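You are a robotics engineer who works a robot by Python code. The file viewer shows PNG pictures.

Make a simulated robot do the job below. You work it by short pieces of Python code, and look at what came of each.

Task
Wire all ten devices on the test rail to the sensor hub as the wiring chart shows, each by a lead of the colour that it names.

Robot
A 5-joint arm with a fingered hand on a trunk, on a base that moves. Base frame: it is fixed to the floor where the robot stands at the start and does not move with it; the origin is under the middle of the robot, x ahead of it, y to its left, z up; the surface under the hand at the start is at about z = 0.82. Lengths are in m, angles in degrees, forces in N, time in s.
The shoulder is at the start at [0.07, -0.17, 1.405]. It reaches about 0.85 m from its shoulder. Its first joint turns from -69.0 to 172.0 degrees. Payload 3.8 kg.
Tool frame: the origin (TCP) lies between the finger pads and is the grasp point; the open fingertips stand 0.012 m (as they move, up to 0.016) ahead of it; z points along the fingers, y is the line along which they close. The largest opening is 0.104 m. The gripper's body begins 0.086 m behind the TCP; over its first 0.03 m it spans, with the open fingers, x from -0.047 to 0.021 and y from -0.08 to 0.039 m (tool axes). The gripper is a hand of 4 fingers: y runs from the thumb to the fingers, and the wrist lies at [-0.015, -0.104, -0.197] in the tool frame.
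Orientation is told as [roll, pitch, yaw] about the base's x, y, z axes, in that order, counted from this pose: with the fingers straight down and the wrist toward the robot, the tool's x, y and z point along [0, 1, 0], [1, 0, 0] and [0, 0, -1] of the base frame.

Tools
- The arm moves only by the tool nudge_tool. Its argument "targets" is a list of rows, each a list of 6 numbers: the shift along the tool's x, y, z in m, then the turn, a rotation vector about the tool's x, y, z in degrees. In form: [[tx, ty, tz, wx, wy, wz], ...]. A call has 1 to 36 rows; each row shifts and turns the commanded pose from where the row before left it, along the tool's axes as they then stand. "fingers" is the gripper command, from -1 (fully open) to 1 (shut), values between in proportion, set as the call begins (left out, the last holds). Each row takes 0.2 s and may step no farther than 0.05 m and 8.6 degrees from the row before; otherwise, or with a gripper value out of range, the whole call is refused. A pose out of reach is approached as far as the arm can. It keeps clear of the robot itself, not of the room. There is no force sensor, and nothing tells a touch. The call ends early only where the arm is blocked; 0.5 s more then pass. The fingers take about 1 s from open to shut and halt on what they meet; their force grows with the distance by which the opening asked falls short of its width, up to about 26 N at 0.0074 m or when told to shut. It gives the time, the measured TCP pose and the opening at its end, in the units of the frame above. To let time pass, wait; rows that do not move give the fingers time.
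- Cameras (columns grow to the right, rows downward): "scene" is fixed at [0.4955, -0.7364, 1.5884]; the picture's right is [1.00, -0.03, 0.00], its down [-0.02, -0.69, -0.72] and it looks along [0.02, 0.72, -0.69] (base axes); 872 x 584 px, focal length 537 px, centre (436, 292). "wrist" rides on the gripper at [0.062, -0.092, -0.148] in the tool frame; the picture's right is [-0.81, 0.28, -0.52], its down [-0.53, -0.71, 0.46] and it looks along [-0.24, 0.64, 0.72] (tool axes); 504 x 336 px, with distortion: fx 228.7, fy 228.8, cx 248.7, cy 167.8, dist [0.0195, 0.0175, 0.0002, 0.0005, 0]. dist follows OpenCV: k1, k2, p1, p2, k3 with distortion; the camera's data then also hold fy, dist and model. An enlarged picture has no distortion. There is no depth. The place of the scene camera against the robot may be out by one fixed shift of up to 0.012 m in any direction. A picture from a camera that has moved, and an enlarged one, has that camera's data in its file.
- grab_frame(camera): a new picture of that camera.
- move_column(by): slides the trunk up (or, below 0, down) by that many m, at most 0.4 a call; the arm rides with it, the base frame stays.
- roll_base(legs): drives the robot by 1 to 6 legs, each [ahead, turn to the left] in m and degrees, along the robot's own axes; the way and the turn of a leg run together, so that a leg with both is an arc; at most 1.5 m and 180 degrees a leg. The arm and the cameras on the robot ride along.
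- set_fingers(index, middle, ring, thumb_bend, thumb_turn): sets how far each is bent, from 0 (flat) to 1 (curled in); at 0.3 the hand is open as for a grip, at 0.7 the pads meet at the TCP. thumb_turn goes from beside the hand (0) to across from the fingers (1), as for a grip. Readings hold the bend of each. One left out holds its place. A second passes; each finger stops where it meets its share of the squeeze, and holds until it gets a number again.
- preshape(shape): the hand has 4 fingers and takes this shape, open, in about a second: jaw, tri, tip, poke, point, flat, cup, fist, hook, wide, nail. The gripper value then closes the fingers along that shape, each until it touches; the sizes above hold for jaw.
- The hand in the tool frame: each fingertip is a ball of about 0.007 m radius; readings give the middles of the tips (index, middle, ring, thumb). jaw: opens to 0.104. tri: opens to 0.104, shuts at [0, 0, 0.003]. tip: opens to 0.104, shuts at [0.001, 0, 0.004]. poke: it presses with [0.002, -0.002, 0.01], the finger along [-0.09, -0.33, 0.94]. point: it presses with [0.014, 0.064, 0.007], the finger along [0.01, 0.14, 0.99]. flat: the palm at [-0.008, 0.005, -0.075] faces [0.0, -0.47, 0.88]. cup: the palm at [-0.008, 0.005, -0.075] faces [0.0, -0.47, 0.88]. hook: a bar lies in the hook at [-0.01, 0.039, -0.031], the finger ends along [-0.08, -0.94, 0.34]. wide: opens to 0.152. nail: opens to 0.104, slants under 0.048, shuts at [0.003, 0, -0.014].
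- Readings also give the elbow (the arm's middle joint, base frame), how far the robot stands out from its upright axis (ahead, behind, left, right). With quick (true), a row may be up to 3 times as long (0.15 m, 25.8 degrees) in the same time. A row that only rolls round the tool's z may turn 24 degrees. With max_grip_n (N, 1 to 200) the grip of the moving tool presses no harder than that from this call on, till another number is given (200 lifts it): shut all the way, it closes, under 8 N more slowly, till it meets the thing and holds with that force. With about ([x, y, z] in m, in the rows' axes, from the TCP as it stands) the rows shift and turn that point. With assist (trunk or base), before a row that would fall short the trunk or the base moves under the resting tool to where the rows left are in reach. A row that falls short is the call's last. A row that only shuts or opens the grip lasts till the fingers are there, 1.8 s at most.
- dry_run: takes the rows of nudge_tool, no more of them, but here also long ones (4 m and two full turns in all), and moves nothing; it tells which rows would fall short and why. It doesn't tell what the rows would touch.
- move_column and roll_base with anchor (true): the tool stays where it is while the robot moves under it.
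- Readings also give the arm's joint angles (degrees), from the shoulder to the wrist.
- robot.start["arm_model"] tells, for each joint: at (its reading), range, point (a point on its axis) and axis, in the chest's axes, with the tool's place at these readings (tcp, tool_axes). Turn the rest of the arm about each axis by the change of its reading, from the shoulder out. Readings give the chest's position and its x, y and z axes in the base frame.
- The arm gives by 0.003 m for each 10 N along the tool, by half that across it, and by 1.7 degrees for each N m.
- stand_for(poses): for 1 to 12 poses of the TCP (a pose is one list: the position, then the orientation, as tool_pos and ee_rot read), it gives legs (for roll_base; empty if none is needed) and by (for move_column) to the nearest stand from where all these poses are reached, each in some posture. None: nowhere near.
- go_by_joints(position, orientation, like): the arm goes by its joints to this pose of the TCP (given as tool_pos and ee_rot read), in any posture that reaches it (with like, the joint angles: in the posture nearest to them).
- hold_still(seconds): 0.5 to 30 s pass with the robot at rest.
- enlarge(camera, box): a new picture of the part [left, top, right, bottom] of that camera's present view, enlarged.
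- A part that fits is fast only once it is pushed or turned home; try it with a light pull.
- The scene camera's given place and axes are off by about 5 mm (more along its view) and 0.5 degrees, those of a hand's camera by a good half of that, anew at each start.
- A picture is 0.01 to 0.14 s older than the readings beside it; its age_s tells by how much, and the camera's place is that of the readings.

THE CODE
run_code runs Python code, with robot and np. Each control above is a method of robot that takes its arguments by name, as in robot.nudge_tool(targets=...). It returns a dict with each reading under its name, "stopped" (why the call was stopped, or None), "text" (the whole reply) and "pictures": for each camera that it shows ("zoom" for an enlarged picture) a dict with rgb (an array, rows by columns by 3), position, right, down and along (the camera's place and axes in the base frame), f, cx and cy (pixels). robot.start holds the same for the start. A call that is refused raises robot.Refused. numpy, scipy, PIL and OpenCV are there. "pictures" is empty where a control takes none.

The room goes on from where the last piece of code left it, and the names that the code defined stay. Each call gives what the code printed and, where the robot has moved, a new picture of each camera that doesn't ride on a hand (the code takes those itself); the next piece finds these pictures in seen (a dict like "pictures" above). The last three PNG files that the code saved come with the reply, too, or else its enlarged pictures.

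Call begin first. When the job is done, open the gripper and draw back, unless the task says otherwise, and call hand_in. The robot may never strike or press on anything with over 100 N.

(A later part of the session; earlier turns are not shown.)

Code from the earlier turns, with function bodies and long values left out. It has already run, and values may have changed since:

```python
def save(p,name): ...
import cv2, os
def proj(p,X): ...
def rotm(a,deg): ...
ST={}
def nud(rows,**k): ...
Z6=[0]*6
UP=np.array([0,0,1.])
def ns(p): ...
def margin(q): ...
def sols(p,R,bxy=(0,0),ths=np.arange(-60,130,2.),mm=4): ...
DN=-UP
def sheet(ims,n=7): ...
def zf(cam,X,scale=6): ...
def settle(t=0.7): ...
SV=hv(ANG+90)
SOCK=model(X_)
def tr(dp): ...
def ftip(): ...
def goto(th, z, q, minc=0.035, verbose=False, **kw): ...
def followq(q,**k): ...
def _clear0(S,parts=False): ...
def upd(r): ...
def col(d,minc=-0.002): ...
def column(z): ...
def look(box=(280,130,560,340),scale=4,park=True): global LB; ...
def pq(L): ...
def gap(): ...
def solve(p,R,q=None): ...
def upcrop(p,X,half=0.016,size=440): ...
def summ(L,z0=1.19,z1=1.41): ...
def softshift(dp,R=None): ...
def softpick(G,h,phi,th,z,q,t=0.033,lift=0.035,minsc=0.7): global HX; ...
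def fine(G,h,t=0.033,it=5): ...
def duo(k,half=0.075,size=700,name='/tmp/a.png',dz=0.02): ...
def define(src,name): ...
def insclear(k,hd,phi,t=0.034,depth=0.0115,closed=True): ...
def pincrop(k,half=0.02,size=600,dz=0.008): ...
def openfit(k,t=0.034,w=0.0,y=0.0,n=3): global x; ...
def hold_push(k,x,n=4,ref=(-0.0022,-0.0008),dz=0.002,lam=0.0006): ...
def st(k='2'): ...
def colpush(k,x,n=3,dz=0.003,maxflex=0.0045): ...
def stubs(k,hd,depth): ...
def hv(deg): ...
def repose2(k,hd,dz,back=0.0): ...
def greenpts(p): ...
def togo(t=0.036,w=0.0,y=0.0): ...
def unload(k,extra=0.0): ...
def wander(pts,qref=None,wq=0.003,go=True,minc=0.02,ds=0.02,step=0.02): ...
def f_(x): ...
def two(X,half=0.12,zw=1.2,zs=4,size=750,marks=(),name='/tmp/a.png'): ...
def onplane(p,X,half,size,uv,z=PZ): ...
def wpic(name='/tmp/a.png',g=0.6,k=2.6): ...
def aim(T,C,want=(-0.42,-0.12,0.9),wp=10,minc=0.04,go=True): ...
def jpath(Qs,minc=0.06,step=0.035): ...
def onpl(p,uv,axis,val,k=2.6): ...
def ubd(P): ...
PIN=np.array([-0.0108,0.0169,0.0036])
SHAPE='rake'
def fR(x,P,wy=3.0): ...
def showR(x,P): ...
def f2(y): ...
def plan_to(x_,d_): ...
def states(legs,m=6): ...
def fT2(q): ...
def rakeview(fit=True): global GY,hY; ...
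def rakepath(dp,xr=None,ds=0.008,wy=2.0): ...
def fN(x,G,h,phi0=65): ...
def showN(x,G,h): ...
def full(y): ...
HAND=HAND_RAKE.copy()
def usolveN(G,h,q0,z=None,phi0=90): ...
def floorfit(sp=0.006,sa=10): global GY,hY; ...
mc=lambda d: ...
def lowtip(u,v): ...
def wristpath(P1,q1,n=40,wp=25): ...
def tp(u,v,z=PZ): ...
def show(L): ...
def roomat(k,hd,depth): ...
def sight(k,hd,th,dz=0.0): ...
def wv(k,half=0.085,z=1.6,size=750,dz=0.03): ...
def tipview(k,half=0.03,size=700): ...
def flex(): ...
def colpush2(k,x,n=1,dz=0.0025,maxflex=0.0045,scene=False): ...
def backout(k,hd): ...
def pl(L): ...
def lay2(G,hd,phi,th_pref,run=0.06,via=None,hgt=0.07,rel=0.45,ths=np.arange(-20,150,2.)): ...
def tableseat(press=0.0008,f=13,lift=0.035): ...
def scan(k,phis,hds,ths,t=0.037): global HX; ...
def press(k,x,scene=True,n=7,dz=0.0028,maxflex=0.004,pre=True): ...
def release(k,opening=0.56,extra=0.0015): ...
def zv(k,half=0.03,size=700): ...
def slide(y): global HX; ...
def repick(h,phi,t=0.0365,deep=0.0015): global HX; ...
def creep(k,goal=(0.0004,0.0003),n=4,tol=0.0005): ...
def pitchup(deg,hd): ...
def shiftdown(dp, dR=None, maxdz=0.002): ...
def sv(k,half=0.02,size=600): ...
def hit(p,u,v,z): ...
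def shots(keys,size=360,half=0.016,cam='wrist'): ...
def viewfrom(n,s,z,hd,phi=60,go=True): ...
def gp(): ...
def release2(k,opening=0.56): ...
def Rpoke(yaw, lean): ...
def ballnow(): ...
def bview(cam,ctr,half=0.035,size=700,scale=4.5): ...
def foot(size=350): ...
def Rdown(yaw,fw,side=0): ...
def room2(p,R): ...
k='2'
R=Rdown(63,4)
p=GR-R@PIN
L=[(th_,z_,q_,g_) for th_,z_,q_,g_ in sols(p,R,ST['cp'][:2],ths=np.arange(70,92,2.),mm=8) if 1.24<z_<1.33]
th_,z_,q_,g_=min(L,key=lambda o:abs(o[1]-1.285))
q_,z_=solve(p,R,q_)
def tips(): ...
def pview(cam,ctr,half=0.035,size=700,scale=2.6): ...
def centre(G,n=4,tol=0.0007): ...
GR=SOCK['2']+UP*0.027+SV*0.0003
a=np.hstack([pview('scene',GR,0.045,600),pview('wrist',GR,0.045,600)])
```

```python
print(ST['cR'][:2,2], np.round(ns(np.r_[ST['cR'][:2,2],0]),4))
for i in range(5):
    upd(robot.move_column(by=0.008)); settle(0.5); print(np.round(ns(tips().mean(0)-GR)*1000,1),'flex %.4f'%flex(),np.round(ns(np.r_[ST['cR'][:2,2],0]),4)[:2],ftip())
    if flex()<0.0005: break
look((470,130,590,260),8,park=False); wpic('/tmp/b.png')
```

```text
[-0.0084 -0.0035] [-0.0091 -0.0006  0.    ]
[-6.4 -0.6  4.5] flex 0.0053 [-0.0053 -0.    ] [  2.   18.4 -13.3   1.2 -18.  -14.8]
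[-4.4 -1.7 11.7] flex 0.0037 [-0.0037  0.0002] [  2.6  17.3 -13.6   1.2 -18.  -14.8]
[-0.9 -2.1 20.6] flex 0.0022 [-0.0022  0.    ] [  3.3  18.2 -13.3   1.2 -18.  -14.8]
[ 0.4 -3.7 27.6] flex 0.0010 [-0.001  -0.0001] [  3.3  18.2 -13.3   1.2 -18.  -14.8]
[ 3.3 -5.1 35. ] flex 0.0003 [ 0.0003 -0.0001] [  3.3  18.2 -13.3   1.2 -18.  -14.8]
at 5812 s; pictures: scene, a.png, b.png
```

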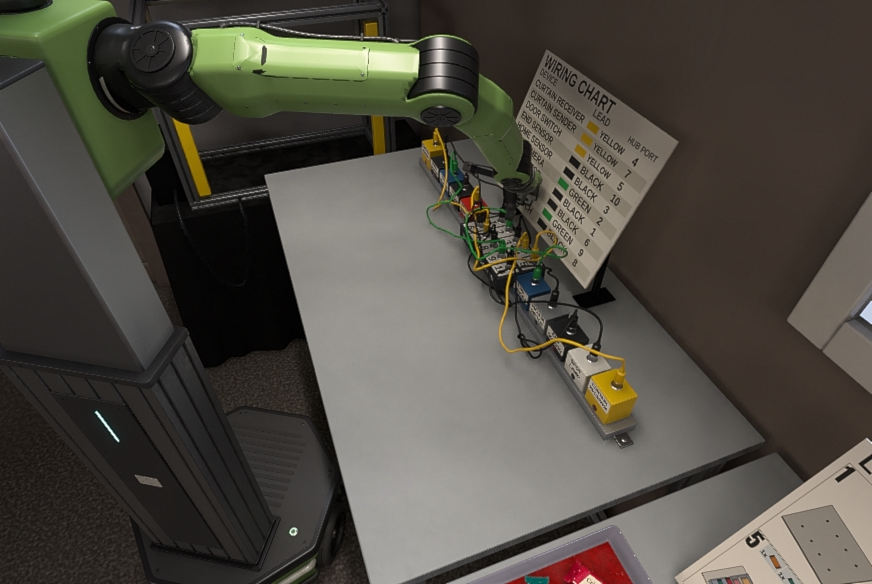

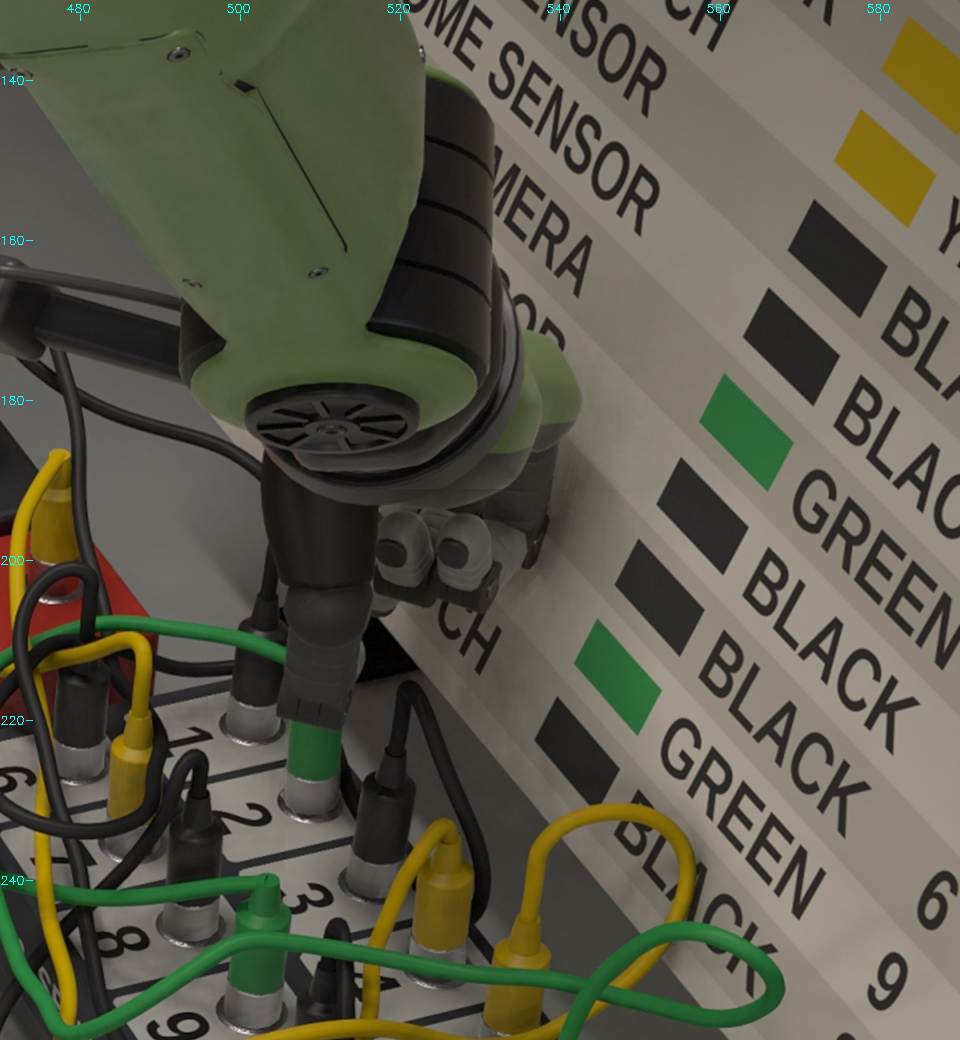

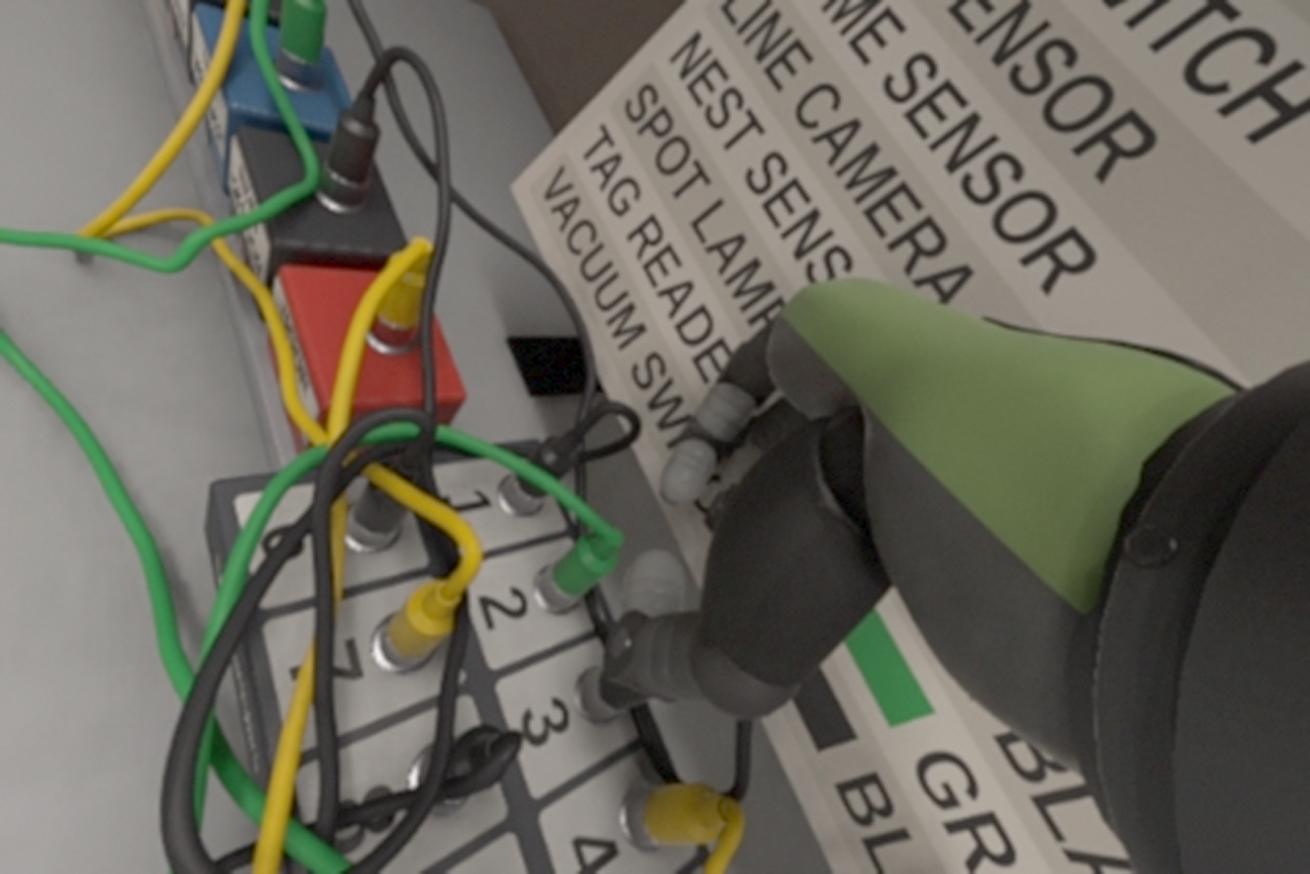

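```python
col(0.04); settle(0.5)
R=Rdown(63,4); p=SOCK['2']+UP*0.051-R@PIN
for yk in np.arange(0.02,0.06,0.001):
    S=np.array([np.r_[p+R@np.array([-0.028,yk,-0.052]),0.009]])
    if _clear0(S,True)[2][0]<0: break
print('knuckle y',yk)
KN=np.array([[-0.028,yk,-0.052,0.009],[-0.011,yk+0.002,-0.046,0.009],[-0.028,0.028,-0.085,0.016]])
def room3(p,R,close=0.0):
    H=HAND.copy(); H[[0,2],1]-=close; H[3,1]-=close*0.5; H[[1,5],1]+=close; H[6,1]+=close*0.7; H[7,1]+=close*0.4; H=np.vstack([H,KN])
    S=np.c_[p+H[:,:3]@R.T,H[:,3]]; out={}
    for j,ht in (('1',0.072),('3',0.072),('6',0.078),('7',0.075),('8',0.062)):
        X=SOCK[j]; d=np.linalg.norm(S[:,:2]-X[:2],axis=1)
        c1=np.hypot(np.maximum(d-0.0075,0),np.maximum(S[:,2]-X[2]-0.033,0))-S[:,3]
        c2=np.hypot(d,np.maximum(S[:,2]-X[2]-ht,0))-S[:,3]-0.003
        out[j]=round(1000*min(c1.min(),c2.min()))
    out['board']=round(1000*_clear0(S,True)[2].min()); return out
for hgt,cl in ((0.039,0.003),(0.028,0.001)):
    res=[]
    for yaw in range(-20,100,6):
        for fw in (-8,0,8,16,24):
            for side in (-32,-24,-16,-8,0,8,16,24,32):
                R=Rdown(yaw,fw,side); p=SOCK['2']+UP*hgt-R@PIN; r=room3(p,R,cl); sc=min(r['board']-3,min(v for kk,v in r.items() if kk!='board')+1); res.append((sc,yaw,fw,side,r))
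    res.sort(key=lambda t:-t[0]); n_=0
    for sc,yaw,fw,side,r in res[:40]:
        R=Rdown(yaw,fw,side); p=SOCK['2']+UP*hgt-R@PIN
        L=[(th_,z_,q_,g_) for th_,z_,q_,g_ in sols(p,R,ST['cp'][:2],ths=np.arange(20,130,6.),mm=10) if 1.2<z_<1.40]
        if L: print(hgt,sc,yaw,fw,side,r,' '.join('%d:z%.2f,g%.1f,m%d'%(a,b,d,margin(c)) for a,b,c,d in L[:4])); n_+=1
        if n_>=9: break
```

```text
knuckle y 0.04100000000000002
0.039 6 -20 8 -16 {'1': 9, '3': 7, '6': 7, '7': 20, '8': 41, 'board': 9} 86:z1.38,g1.7,m27
0.039 5 -20 16 -24 {'1': 11, '3': 15, '6': 4, '7': 18, '8': 46, 'board': 10} 92:z1.35,g1.8,m21
0.039 5 76 16 -8 {'1': 4, '3': 4, '6': 43, '7': 23, '8': 7, 'board': 12} 74:z1.26,g1.8,m29 80:z1.32,g1.9,m31 86:z1.38,g2.1,m34
0.039 4 -20 8 -8 {'1': 13, '3': 3, '6': 4, '7': 20, '8': 35, 'board': 12} 80:z1.33,g1.3,m22
0.039 4 -20 8 16 {'1': 17, '3': 3, '6': 3, '7': 9, '8': 17, 'board': 16} 74:z1.31,g1.9,m34 80:z1.38,g2.6,m44
0.039 4 -14 8 -16 {'1': 13, '3': 6, '6': 3, '7': 17, '8': 41, 'board': 8} 80:z1.29,g1.0,m15 86:z1.39,g1.9,m32
0.039 4 64 8 -16 {'1': 3, '3': 11, '6': 37, '7': 5, '8': 3, 'board': 10} 68:z1.23,g2.3,m14 74:z1.27,g2.3,m16 80:z1.31,g2.1,m19 86:z1.37,g1.7,m25
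0.039 4 70 16 -8 {'1': 6, '3': 3, '6': 43, '7': 18, '8': 3, 'board': 11} 74:z1.26,g1.8,m29 80:z1.33,g1.8,m32 86:z1.40,g1.9,m37
0.039 3 -20 8 0 {'1': 17, '3': 2, '6': 3, '7': 19, '8': 29, 'board': 13} 74:z1.24,g0.8,m14 80:z1.37,g1.8,m32
0.028 3 -20 8 16 {'1': 16, '3': 3, '6': 2, '7': 6, '8': 16, 'board': 10} 74:z1.30,g1.9,m34 80:z1.37,g2.7,m44
0.028 3 -20 16 -16 {'1': 12, '3': 6, '6': 2, '7': 16, '8': 37, 'board': 7} 86:z1.29,g1.3,m15 92:z1.38,g2.1,m29
0.028 2 -20 8 -8 {'1': 10, '3': 1, '6': 4, '7': 17, '8': 32, 'board': 6} 80:z1.32,g1.3,m22
0.028 2 -20 8 8 {'1': 15, '3': 1, '6': 1, '7': 13, '8': 20, 'board': 9} 74:z1.28,g1.4,m26 80:z1.37,g2.2,m39
0.028 2 -20 16 -24 {'1': 10, '3': 13, '6': 3, '7': 16, '8': 43, 'board': 5} 92:z1.34,g1.8,m21
0.028 2 -14 8 -8 {'1': 14, '3': 1, '6': 2, '7': 13, '8': 31, 'board': 5} 80:z1.34,g1.6,m28
0.028 1 -20 8 -16 {'1': 6, '3': 5, '6': 6, '7': 18, '8': 39, 'board': 4} 86:z1.37,g1.7,m27
0.028 1 -20 8 0 {'1': 14, '3': 0, '6': 2, '7': 16, '8': 26, 'board': 8} 74:z1.23,g0.8,m14 80:z1.35,g1.7,m32
0.028 1 -20 24 -32 {'1': 3, '3': 20, '6': 0, '7': 14, '8': 45, 'board': 6} 98:z1.33,g2.1,m19 104:z1.38,g3.1,m31
at 5814 s; pictures: scene
```

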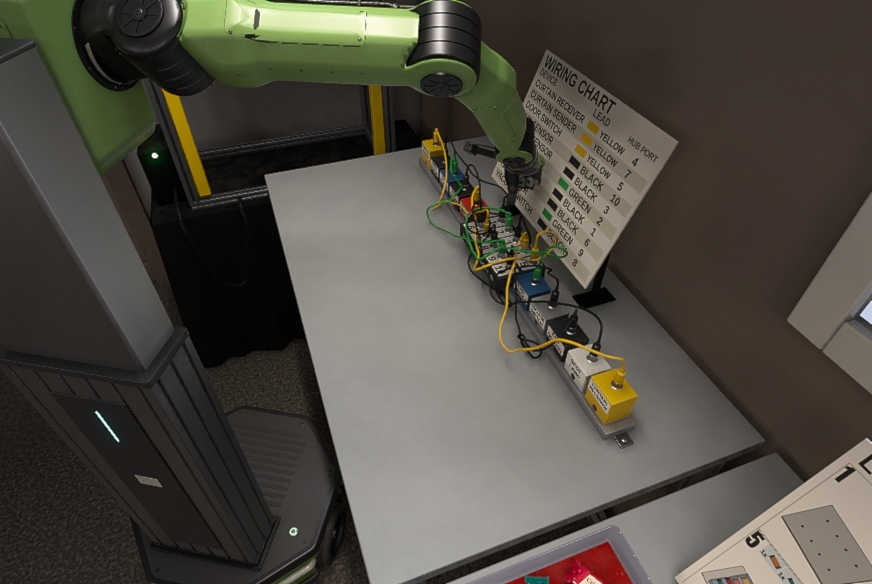

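```python
best=None
for yaw in (70,74,78):
    for fw in (8,12,16):
        for side in (-10,-14,-18,-22):
            R=Rdown(yaw,fw,side); p=SOCK['2']+UP*0.038-R@PIN; r=room3(p,R,0.002); sc=min((r['board']-8),min(v for kk,v in r.items() if kk!='board')+1)-fw*0.05
            if best is None or sc>best[0]: best=(sc,yaw,fw,side,r)
print(best); _,yaw,fw,side,_=best
R=Rdown(yaw,fw,side); GR=SOCK['2']+UP*0.040+SV*0.0003; p=GR-R@PIN
L=[(th_,z_,q_,g_) for th_,z_,q_,g_ in sols(p,R,ST['cp'][:2],ths=np.array([ST['th']]),mm=8) if 1.2<z_<1.38]; pq(L)
th_,z_,q_,g_=L[0]
column(min(1.48,z_+0.13)); followq(q_,minc=0.02); column(z_+0.04); settle(0.5)
def centre(G,n=4,tol=0.0007):
    for i in range(n):
        e=(G-tips().mean(0))*[1,1,0]
        if np.linalg.norm(e)<tol or flex()>0.0008: break
        tr(e*0.85); settle(0.5)
    print(np.round(ns(tips().mean(0)-G)*1000,1),'flex %.4f'%flex(),ftip())
nud([Z6]*2,fingers=0.64); settle(0.5); centre(GR)
while tips().mean(0)[2]>GR[2]+0.016 and flex()<0.0008:
    col(-0.005); settle(0.5); centre(GR,n=1,tol=0.0015)
save(np.hstack([pview('scene',GR+UP*0.01,0.06),pview('wrist',GR,0.045)]),'/tmp/b.png')
```

```text
(2.2, 70, 16, -10, {'1': 4, '3': 3, '6': 40, '7': 17, '8': 2, 'board': 12})
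  th 77 z 1.312 [-34.  77.  79.  -1.  73.] m 31 g 1.7
[ 0.3  0.4 38.7] flex 0.0003 [  3.7  16.9 -12.4   1.3 -16.9 -15.5]
[ 1.1 -0.5 34. ] flex 0.0004 [  3.7  16.9 -12.4   1.3 -16.9 -15.5]
[-0.7  1.4 28.2] flex 0.0003 [  3.7  16.9 -12.4   1.3 -16.9 -15.5]
[-0.5  0.4 22.6] flex 0.0004 [  3.7  16.9 -12.4   1.3 -16.9 -15.5]
[-0.2  0.8 17.1] flex 0.0003 [  3.7  16.9 -12.4   1.3 -16.9 -15.5]
[-0.1 -0.5 13.5] flex 0.0004 [  3.7  16.9 -12.4   1.3 -16.9 -15.5]
at 5828 s; pictures: scene, b.png
```

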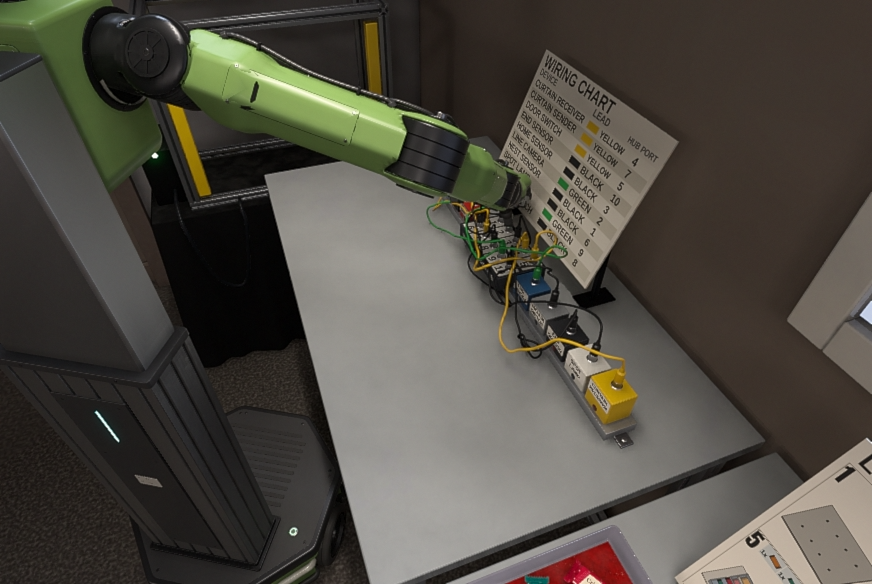

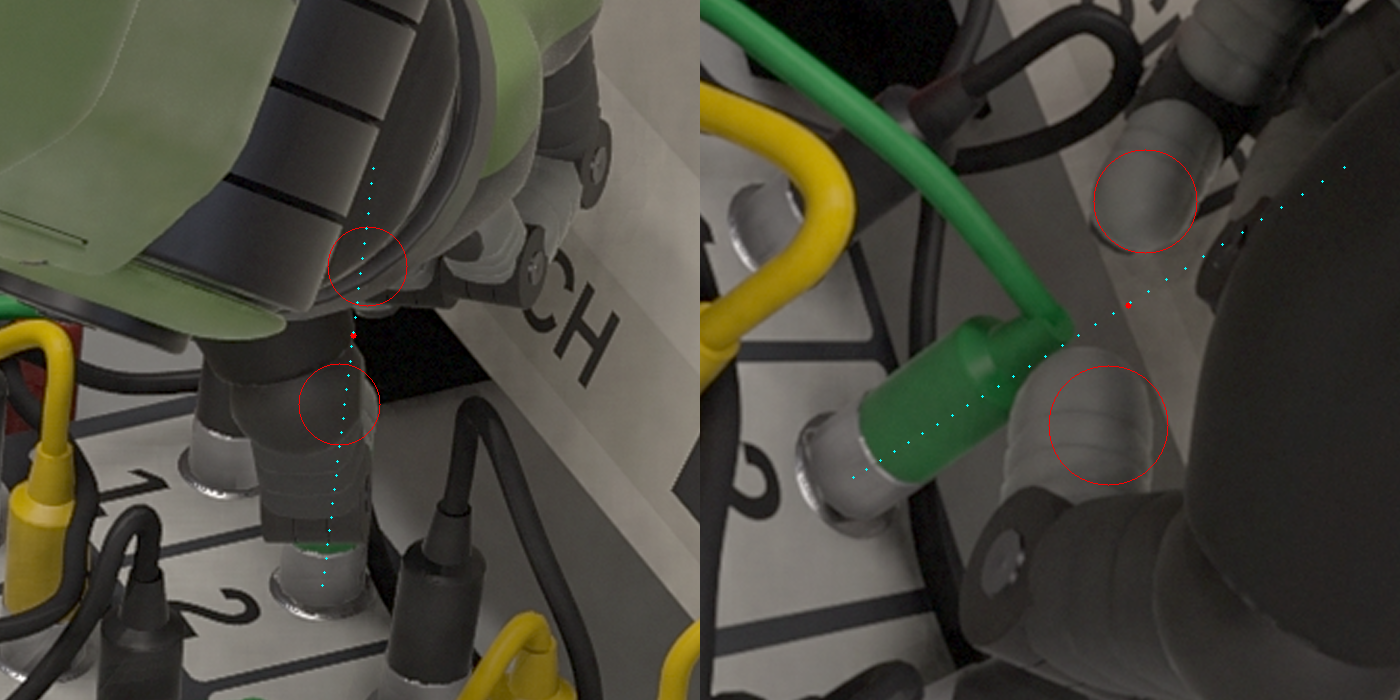

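```python
GR=SOCK['2']+UP*0.040+SV*0.0008
while tips().mean(0)[2]>GR[2]+0.0015 and flex()<0.0008:
    col(-min(0.003,float(tips().mean(0)[2]-GR[2]))); settle(0.5); centre(GR,n=1,tol=0.0012)
def wfoot(size=440): return upcrop(zf('wrist',SOCK[k],6),SOCK[k]+UP*0.006,half=0.016,size=size)
a=pview('wrist',GR-UP*0.01,0.04,600); f0=[foot(440),wfoot()]
if flex()<0.0008:
    nud([Z6],fingers=1,max_grip_n=6); settle(0.5); print(ftip(),gap(),flex())
save(np.hstack([a,pview('wrist',GR-UP*0.01,0.04,600),pview('scene',GR,0.05,600)]),'/tmp/b.png'); save(np.hstack(f0+[foot(440),wfoot()]),'/tmp/c.png')
```

```text
[-0.3 -0.4 10.4] flex 0.0003 [  3.   17.1 -13.5   1.3 -16.9 -15.5]
[ 0.2 -0.8  8.4] flex 0.0003 [  3.7  16.3 -13.5   1.3 -16.9 -15.5]
[-0.2 -1.   5.2] flex 0.0003 [  3.1  17.2 -14.6   1.3 -16.9 -15.5]
[ 0.7 -0.4  2.3] flex 0.0003 [  2.8  15.7 -13.5   1.3 -16.9 -15.5]
[-0.2 -0.1 -0. ] flex 0.0004 [  2.8  15.7 -13.5   1.3 -16.9 -15.5]
[  3.4  11.2 -12.1   3.2 -14.  -14.5] 25.2 0.0007031267738871089
at 5838 s; pictures: scene, b.png, c.png
```

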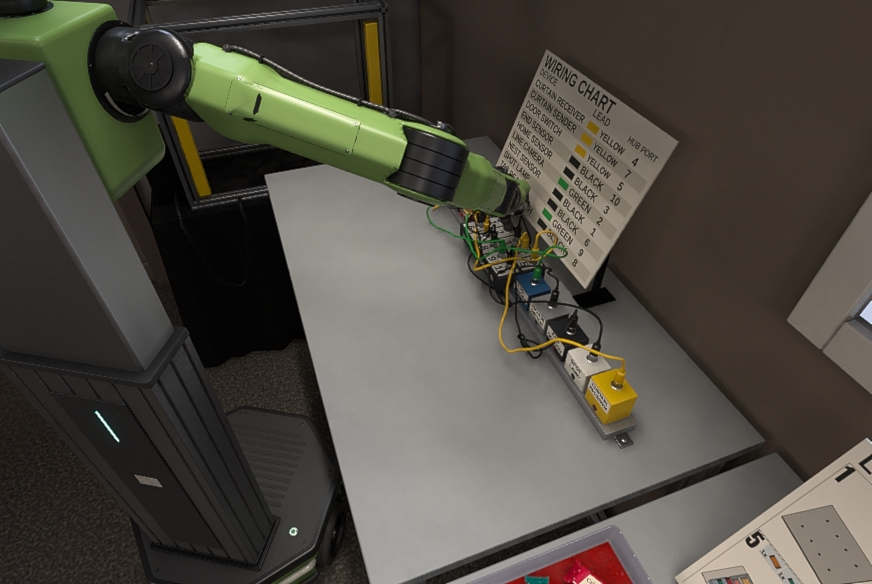

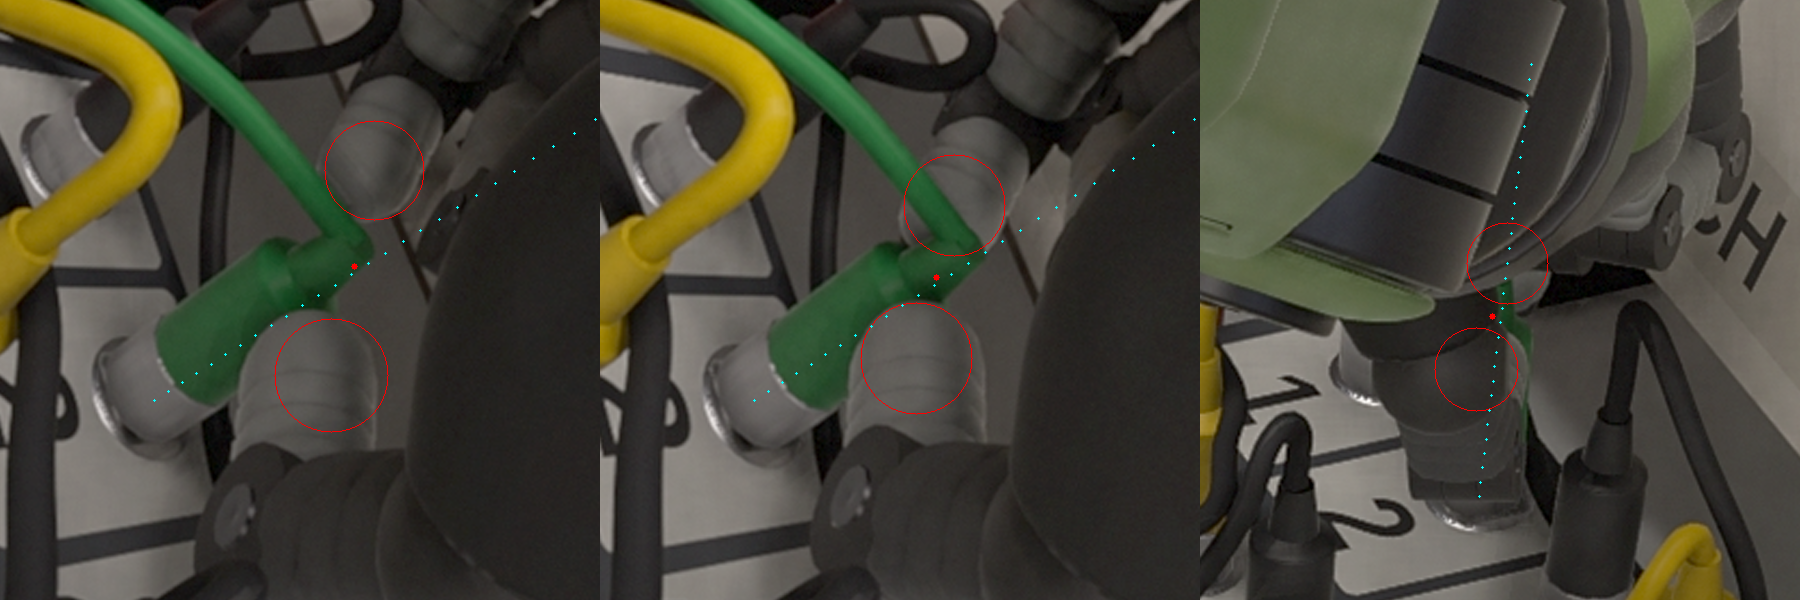

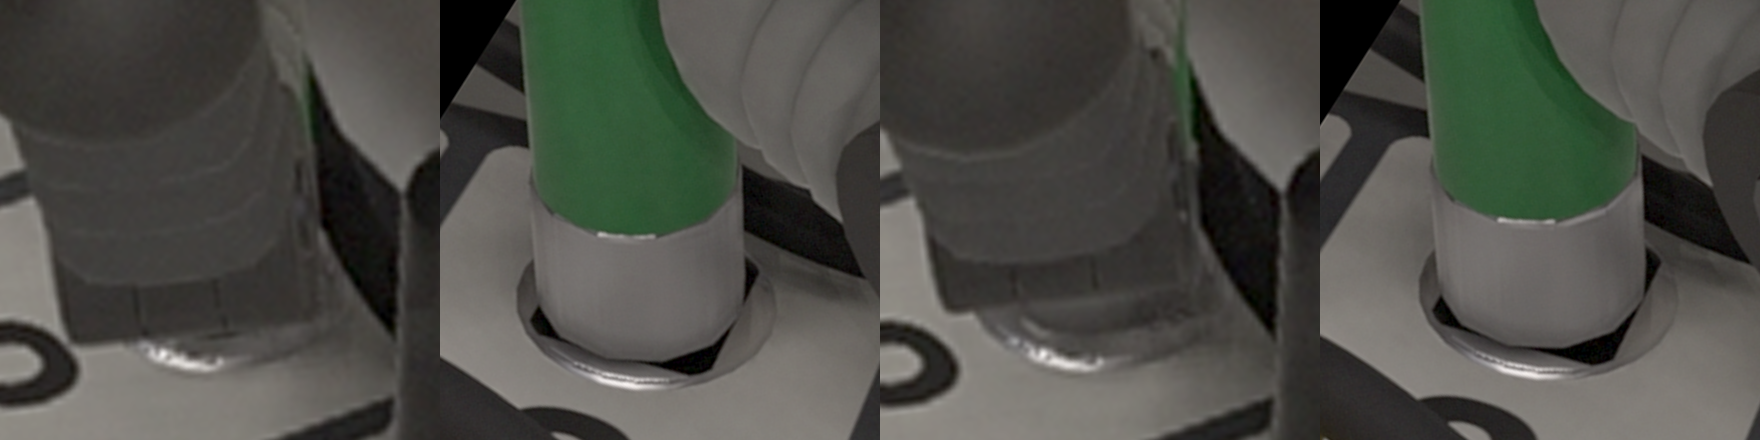

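```python
nud([Z6],fingers=1,max_grip_n=16); settle(0.5); print(ftip(),gap(),flex())
ims=[wfoot()]
for i in range(7):
    col(-0.0015); settle(0.5); ims.append(wfoot()); e=ns(tips().mean(0)-GR)*1000; print(np.round(e,1),'flex %.4f'%flex(),ftip(),gap())
    if flex()>0.002 or np.linalg.norm(e[:2])>4 or gap()<17: break
save(sheet(ims,4),'/tmp/c.png'); save(np.hstack([pview('wrist',GR-UP*0.01,0.04,700),pview('scene',GR,0.05,700)]),'/tmp/b.png')
```

```text
[  3.    9.8 -12.5   1.1 -14.1 -14.5] 23.9 0.00040609074868924353
[-1.5 -0.1 -3.2] flex 0.0007 [  2.7  10.6 -11.9   1.1 -14.1 -14.5] 24.7
[-1.   0.6 -2.5] flex 0.0010 [  2.7  10.6 -11.9   0.8 -13.2 -16.1] 23.8
[-2.6 -0.4 -2.3] flex 0.0016 [  2.7  10.6 -11.9   1.  -13.3 -16.2] 23.9
[-2.6 -0.4 -2.5] flex 0.0018 [  2.7  10.6 -11.9   1.  -13.3 -16.2] 23.9
[-0.7 -1.4 -2.1] flex 0.0025 [  2.7  10.6 -11.9   1.  -13.3 -16.2] 23.9
at 5844 s; pictures: scene, c.png, b.png
```

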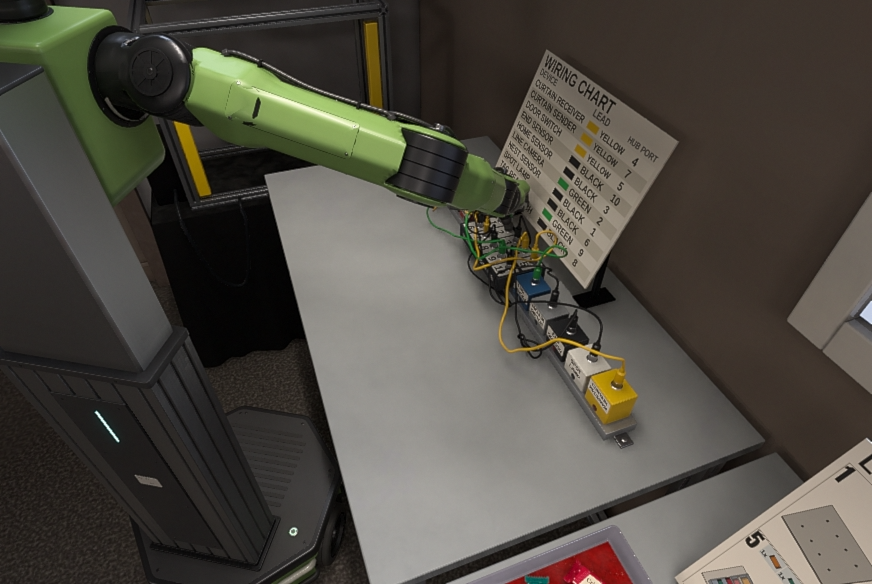

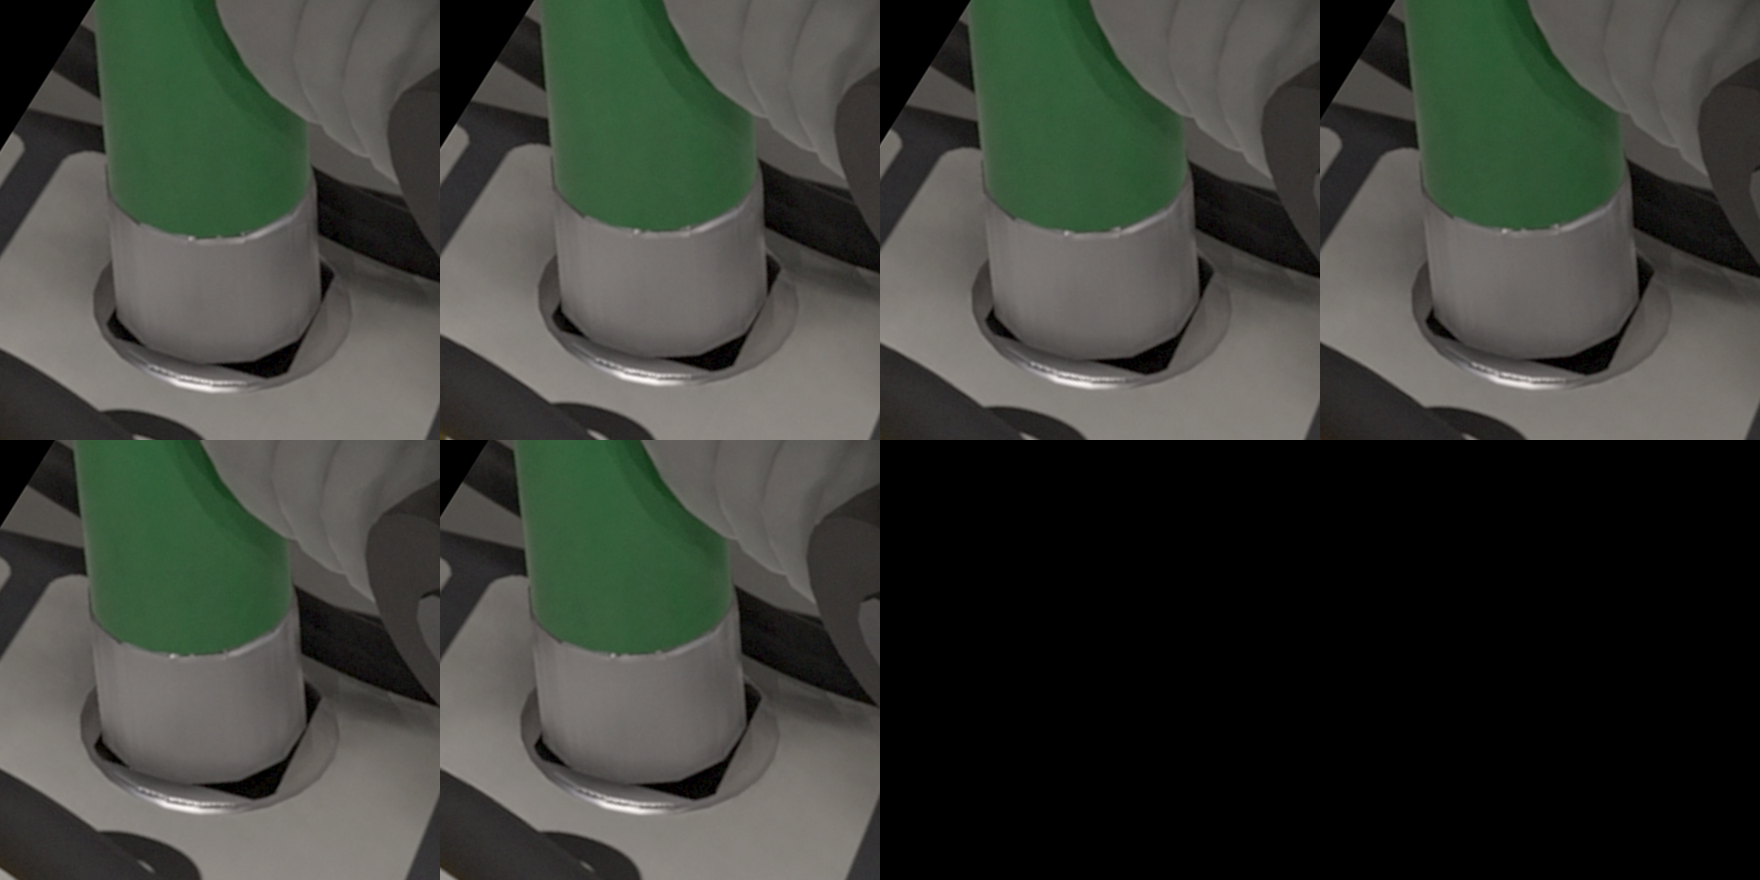

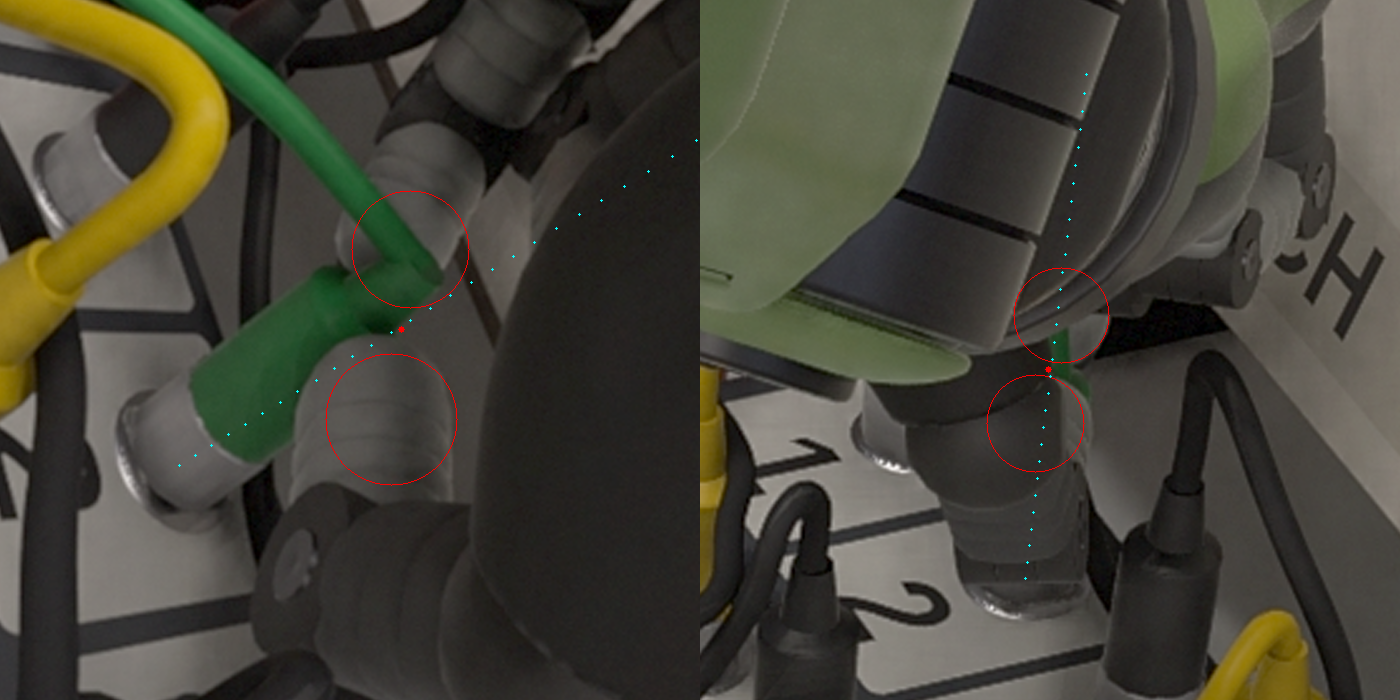

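```python
col(0.003); settle(0.5); print(flex())
ims=[wfoot()]
tr(-hv(70)*0.0018); settle(0.5); print(np.round(ns(tips().mean(0)-GR)*1000,1),flex()); ims.append(wfoot())
tr(-hv(70)*0.0015); settle(0.5); print(np.round(ns(tips().mean(0)-GR)*1000,1),flex()); ims.append(wfoot())
for i in range(4):
    if flex()>0.0021: break
    col(-0.0015); settle(0.5); ims.append(wfoot()); e=ns(tips().mean(0)-GR)*1000; print(np.round(e,1),'flex %.4f'%flex(),ftip(),gap())
save(sheet(ims,4),'/tmp/c.png'); save(sheet(shots(['1','2','7','6'],size=440),4),'/tmp/b.png')
import os,glob; print(os.getcwd(),len(glob.glob('*.png')),sorted(glob.glob('*'))[:10])
```

```text
0.001288334634744995
[-0.7 -1.8 -1.9] 0.0014604831178084046
[-0.8  0.3 -2.6] 0.0016807089928511107
[-1.2  0.3 -2.8] flex 0.0019 [  2.7  10.6 -11.9   1.  -13.3 -16.2] 23.9
[-1.   0.9 -2.6] flex 0.0023 [  3.2  12.4 -12.4   1.  -13.3 -16.2] 25.7
/workdir/runs/start0 3 ['a.png', 'b.png', 'c.png', 'now.json', 'pics', 'printed.txt']
at 5849 s; pictures: scene, c.png, b.png
```

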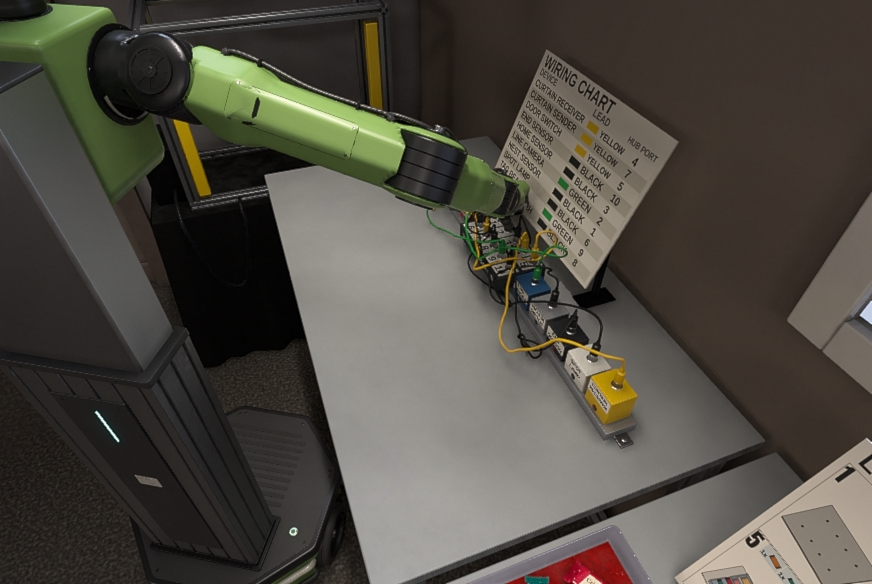

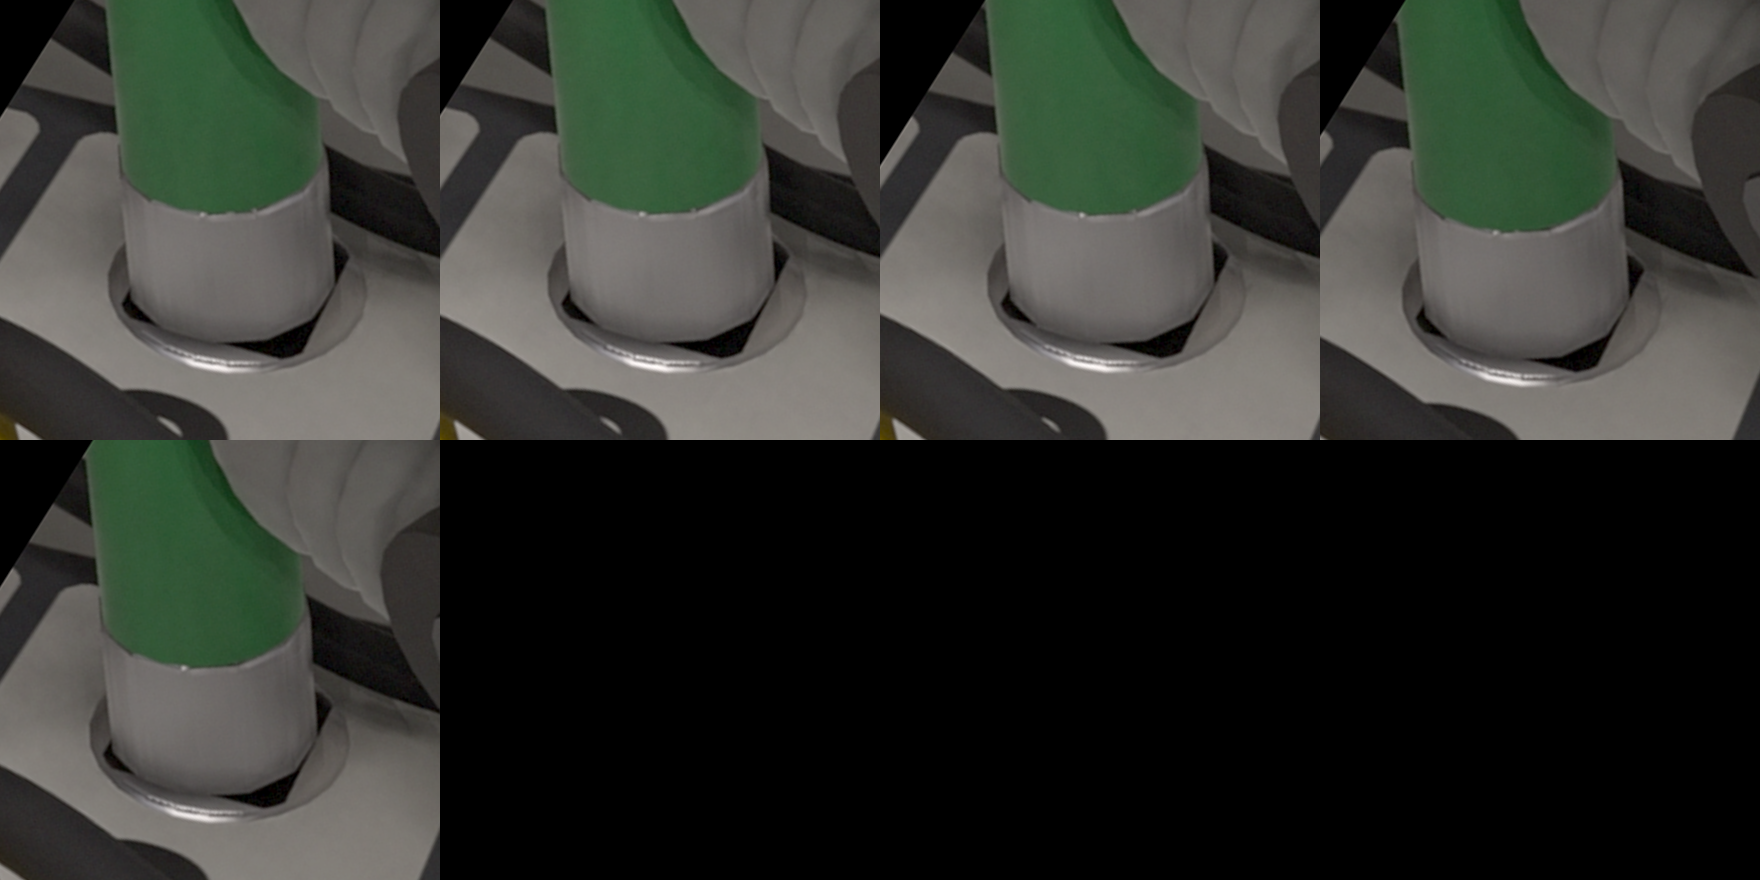

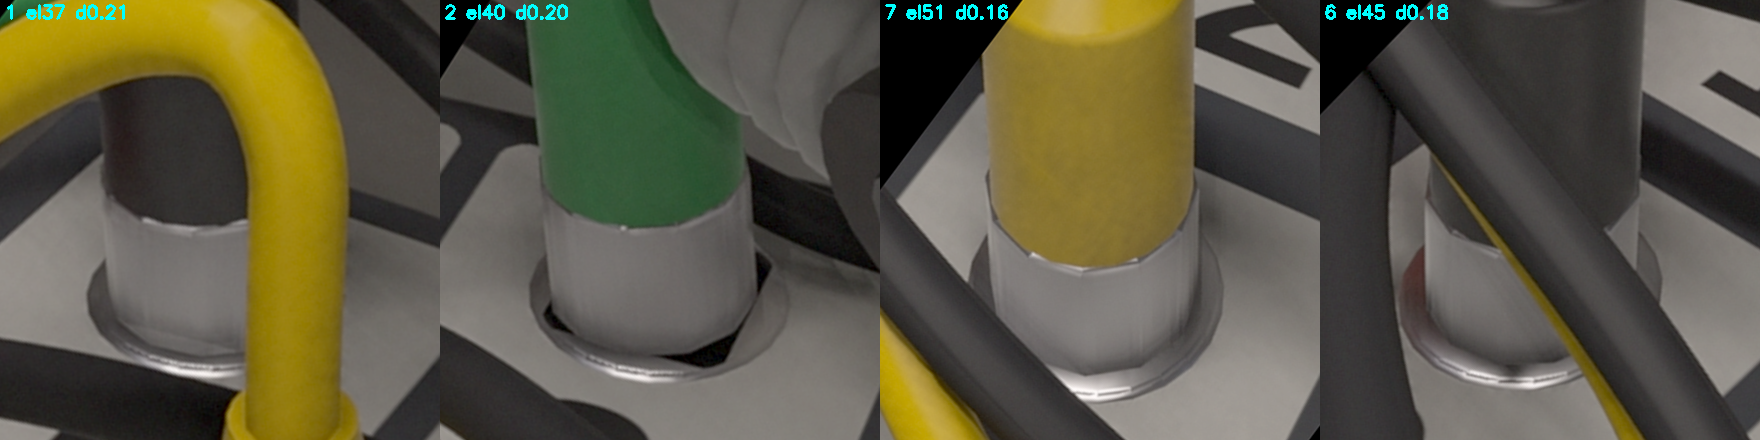

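```python
col(0.002); settle(0.5); print(flex())
nud([Z6],fingers=1,max_grip_n=5)
for f in (0.8,0.62): nud([Z6]*2,fingers=f)
settle(0.5); ims=[wfoot()]; print(flex(),ftip())
for d in (0.004,0.006,0.01):
    col(d); settle(0.5); ims.append(wfoot()); print(flex())
save(sheet(ims,4),'/tmp/c.png'); save(np.hstack([pview('wrist',GR,0.05,700),pview('scene',GR,0.06,700)]),'/tmp/b.png')
```

```text
0.0018431308599973094
0.0003076470106885548 [  2.4  17.5 -14.4   3.3 -18.1 -15.8]
0.00021012964780060188
0.00030764941114793466
0.00039777036033202386
at 5857 s; pictures: scene, c.png, b.png
```

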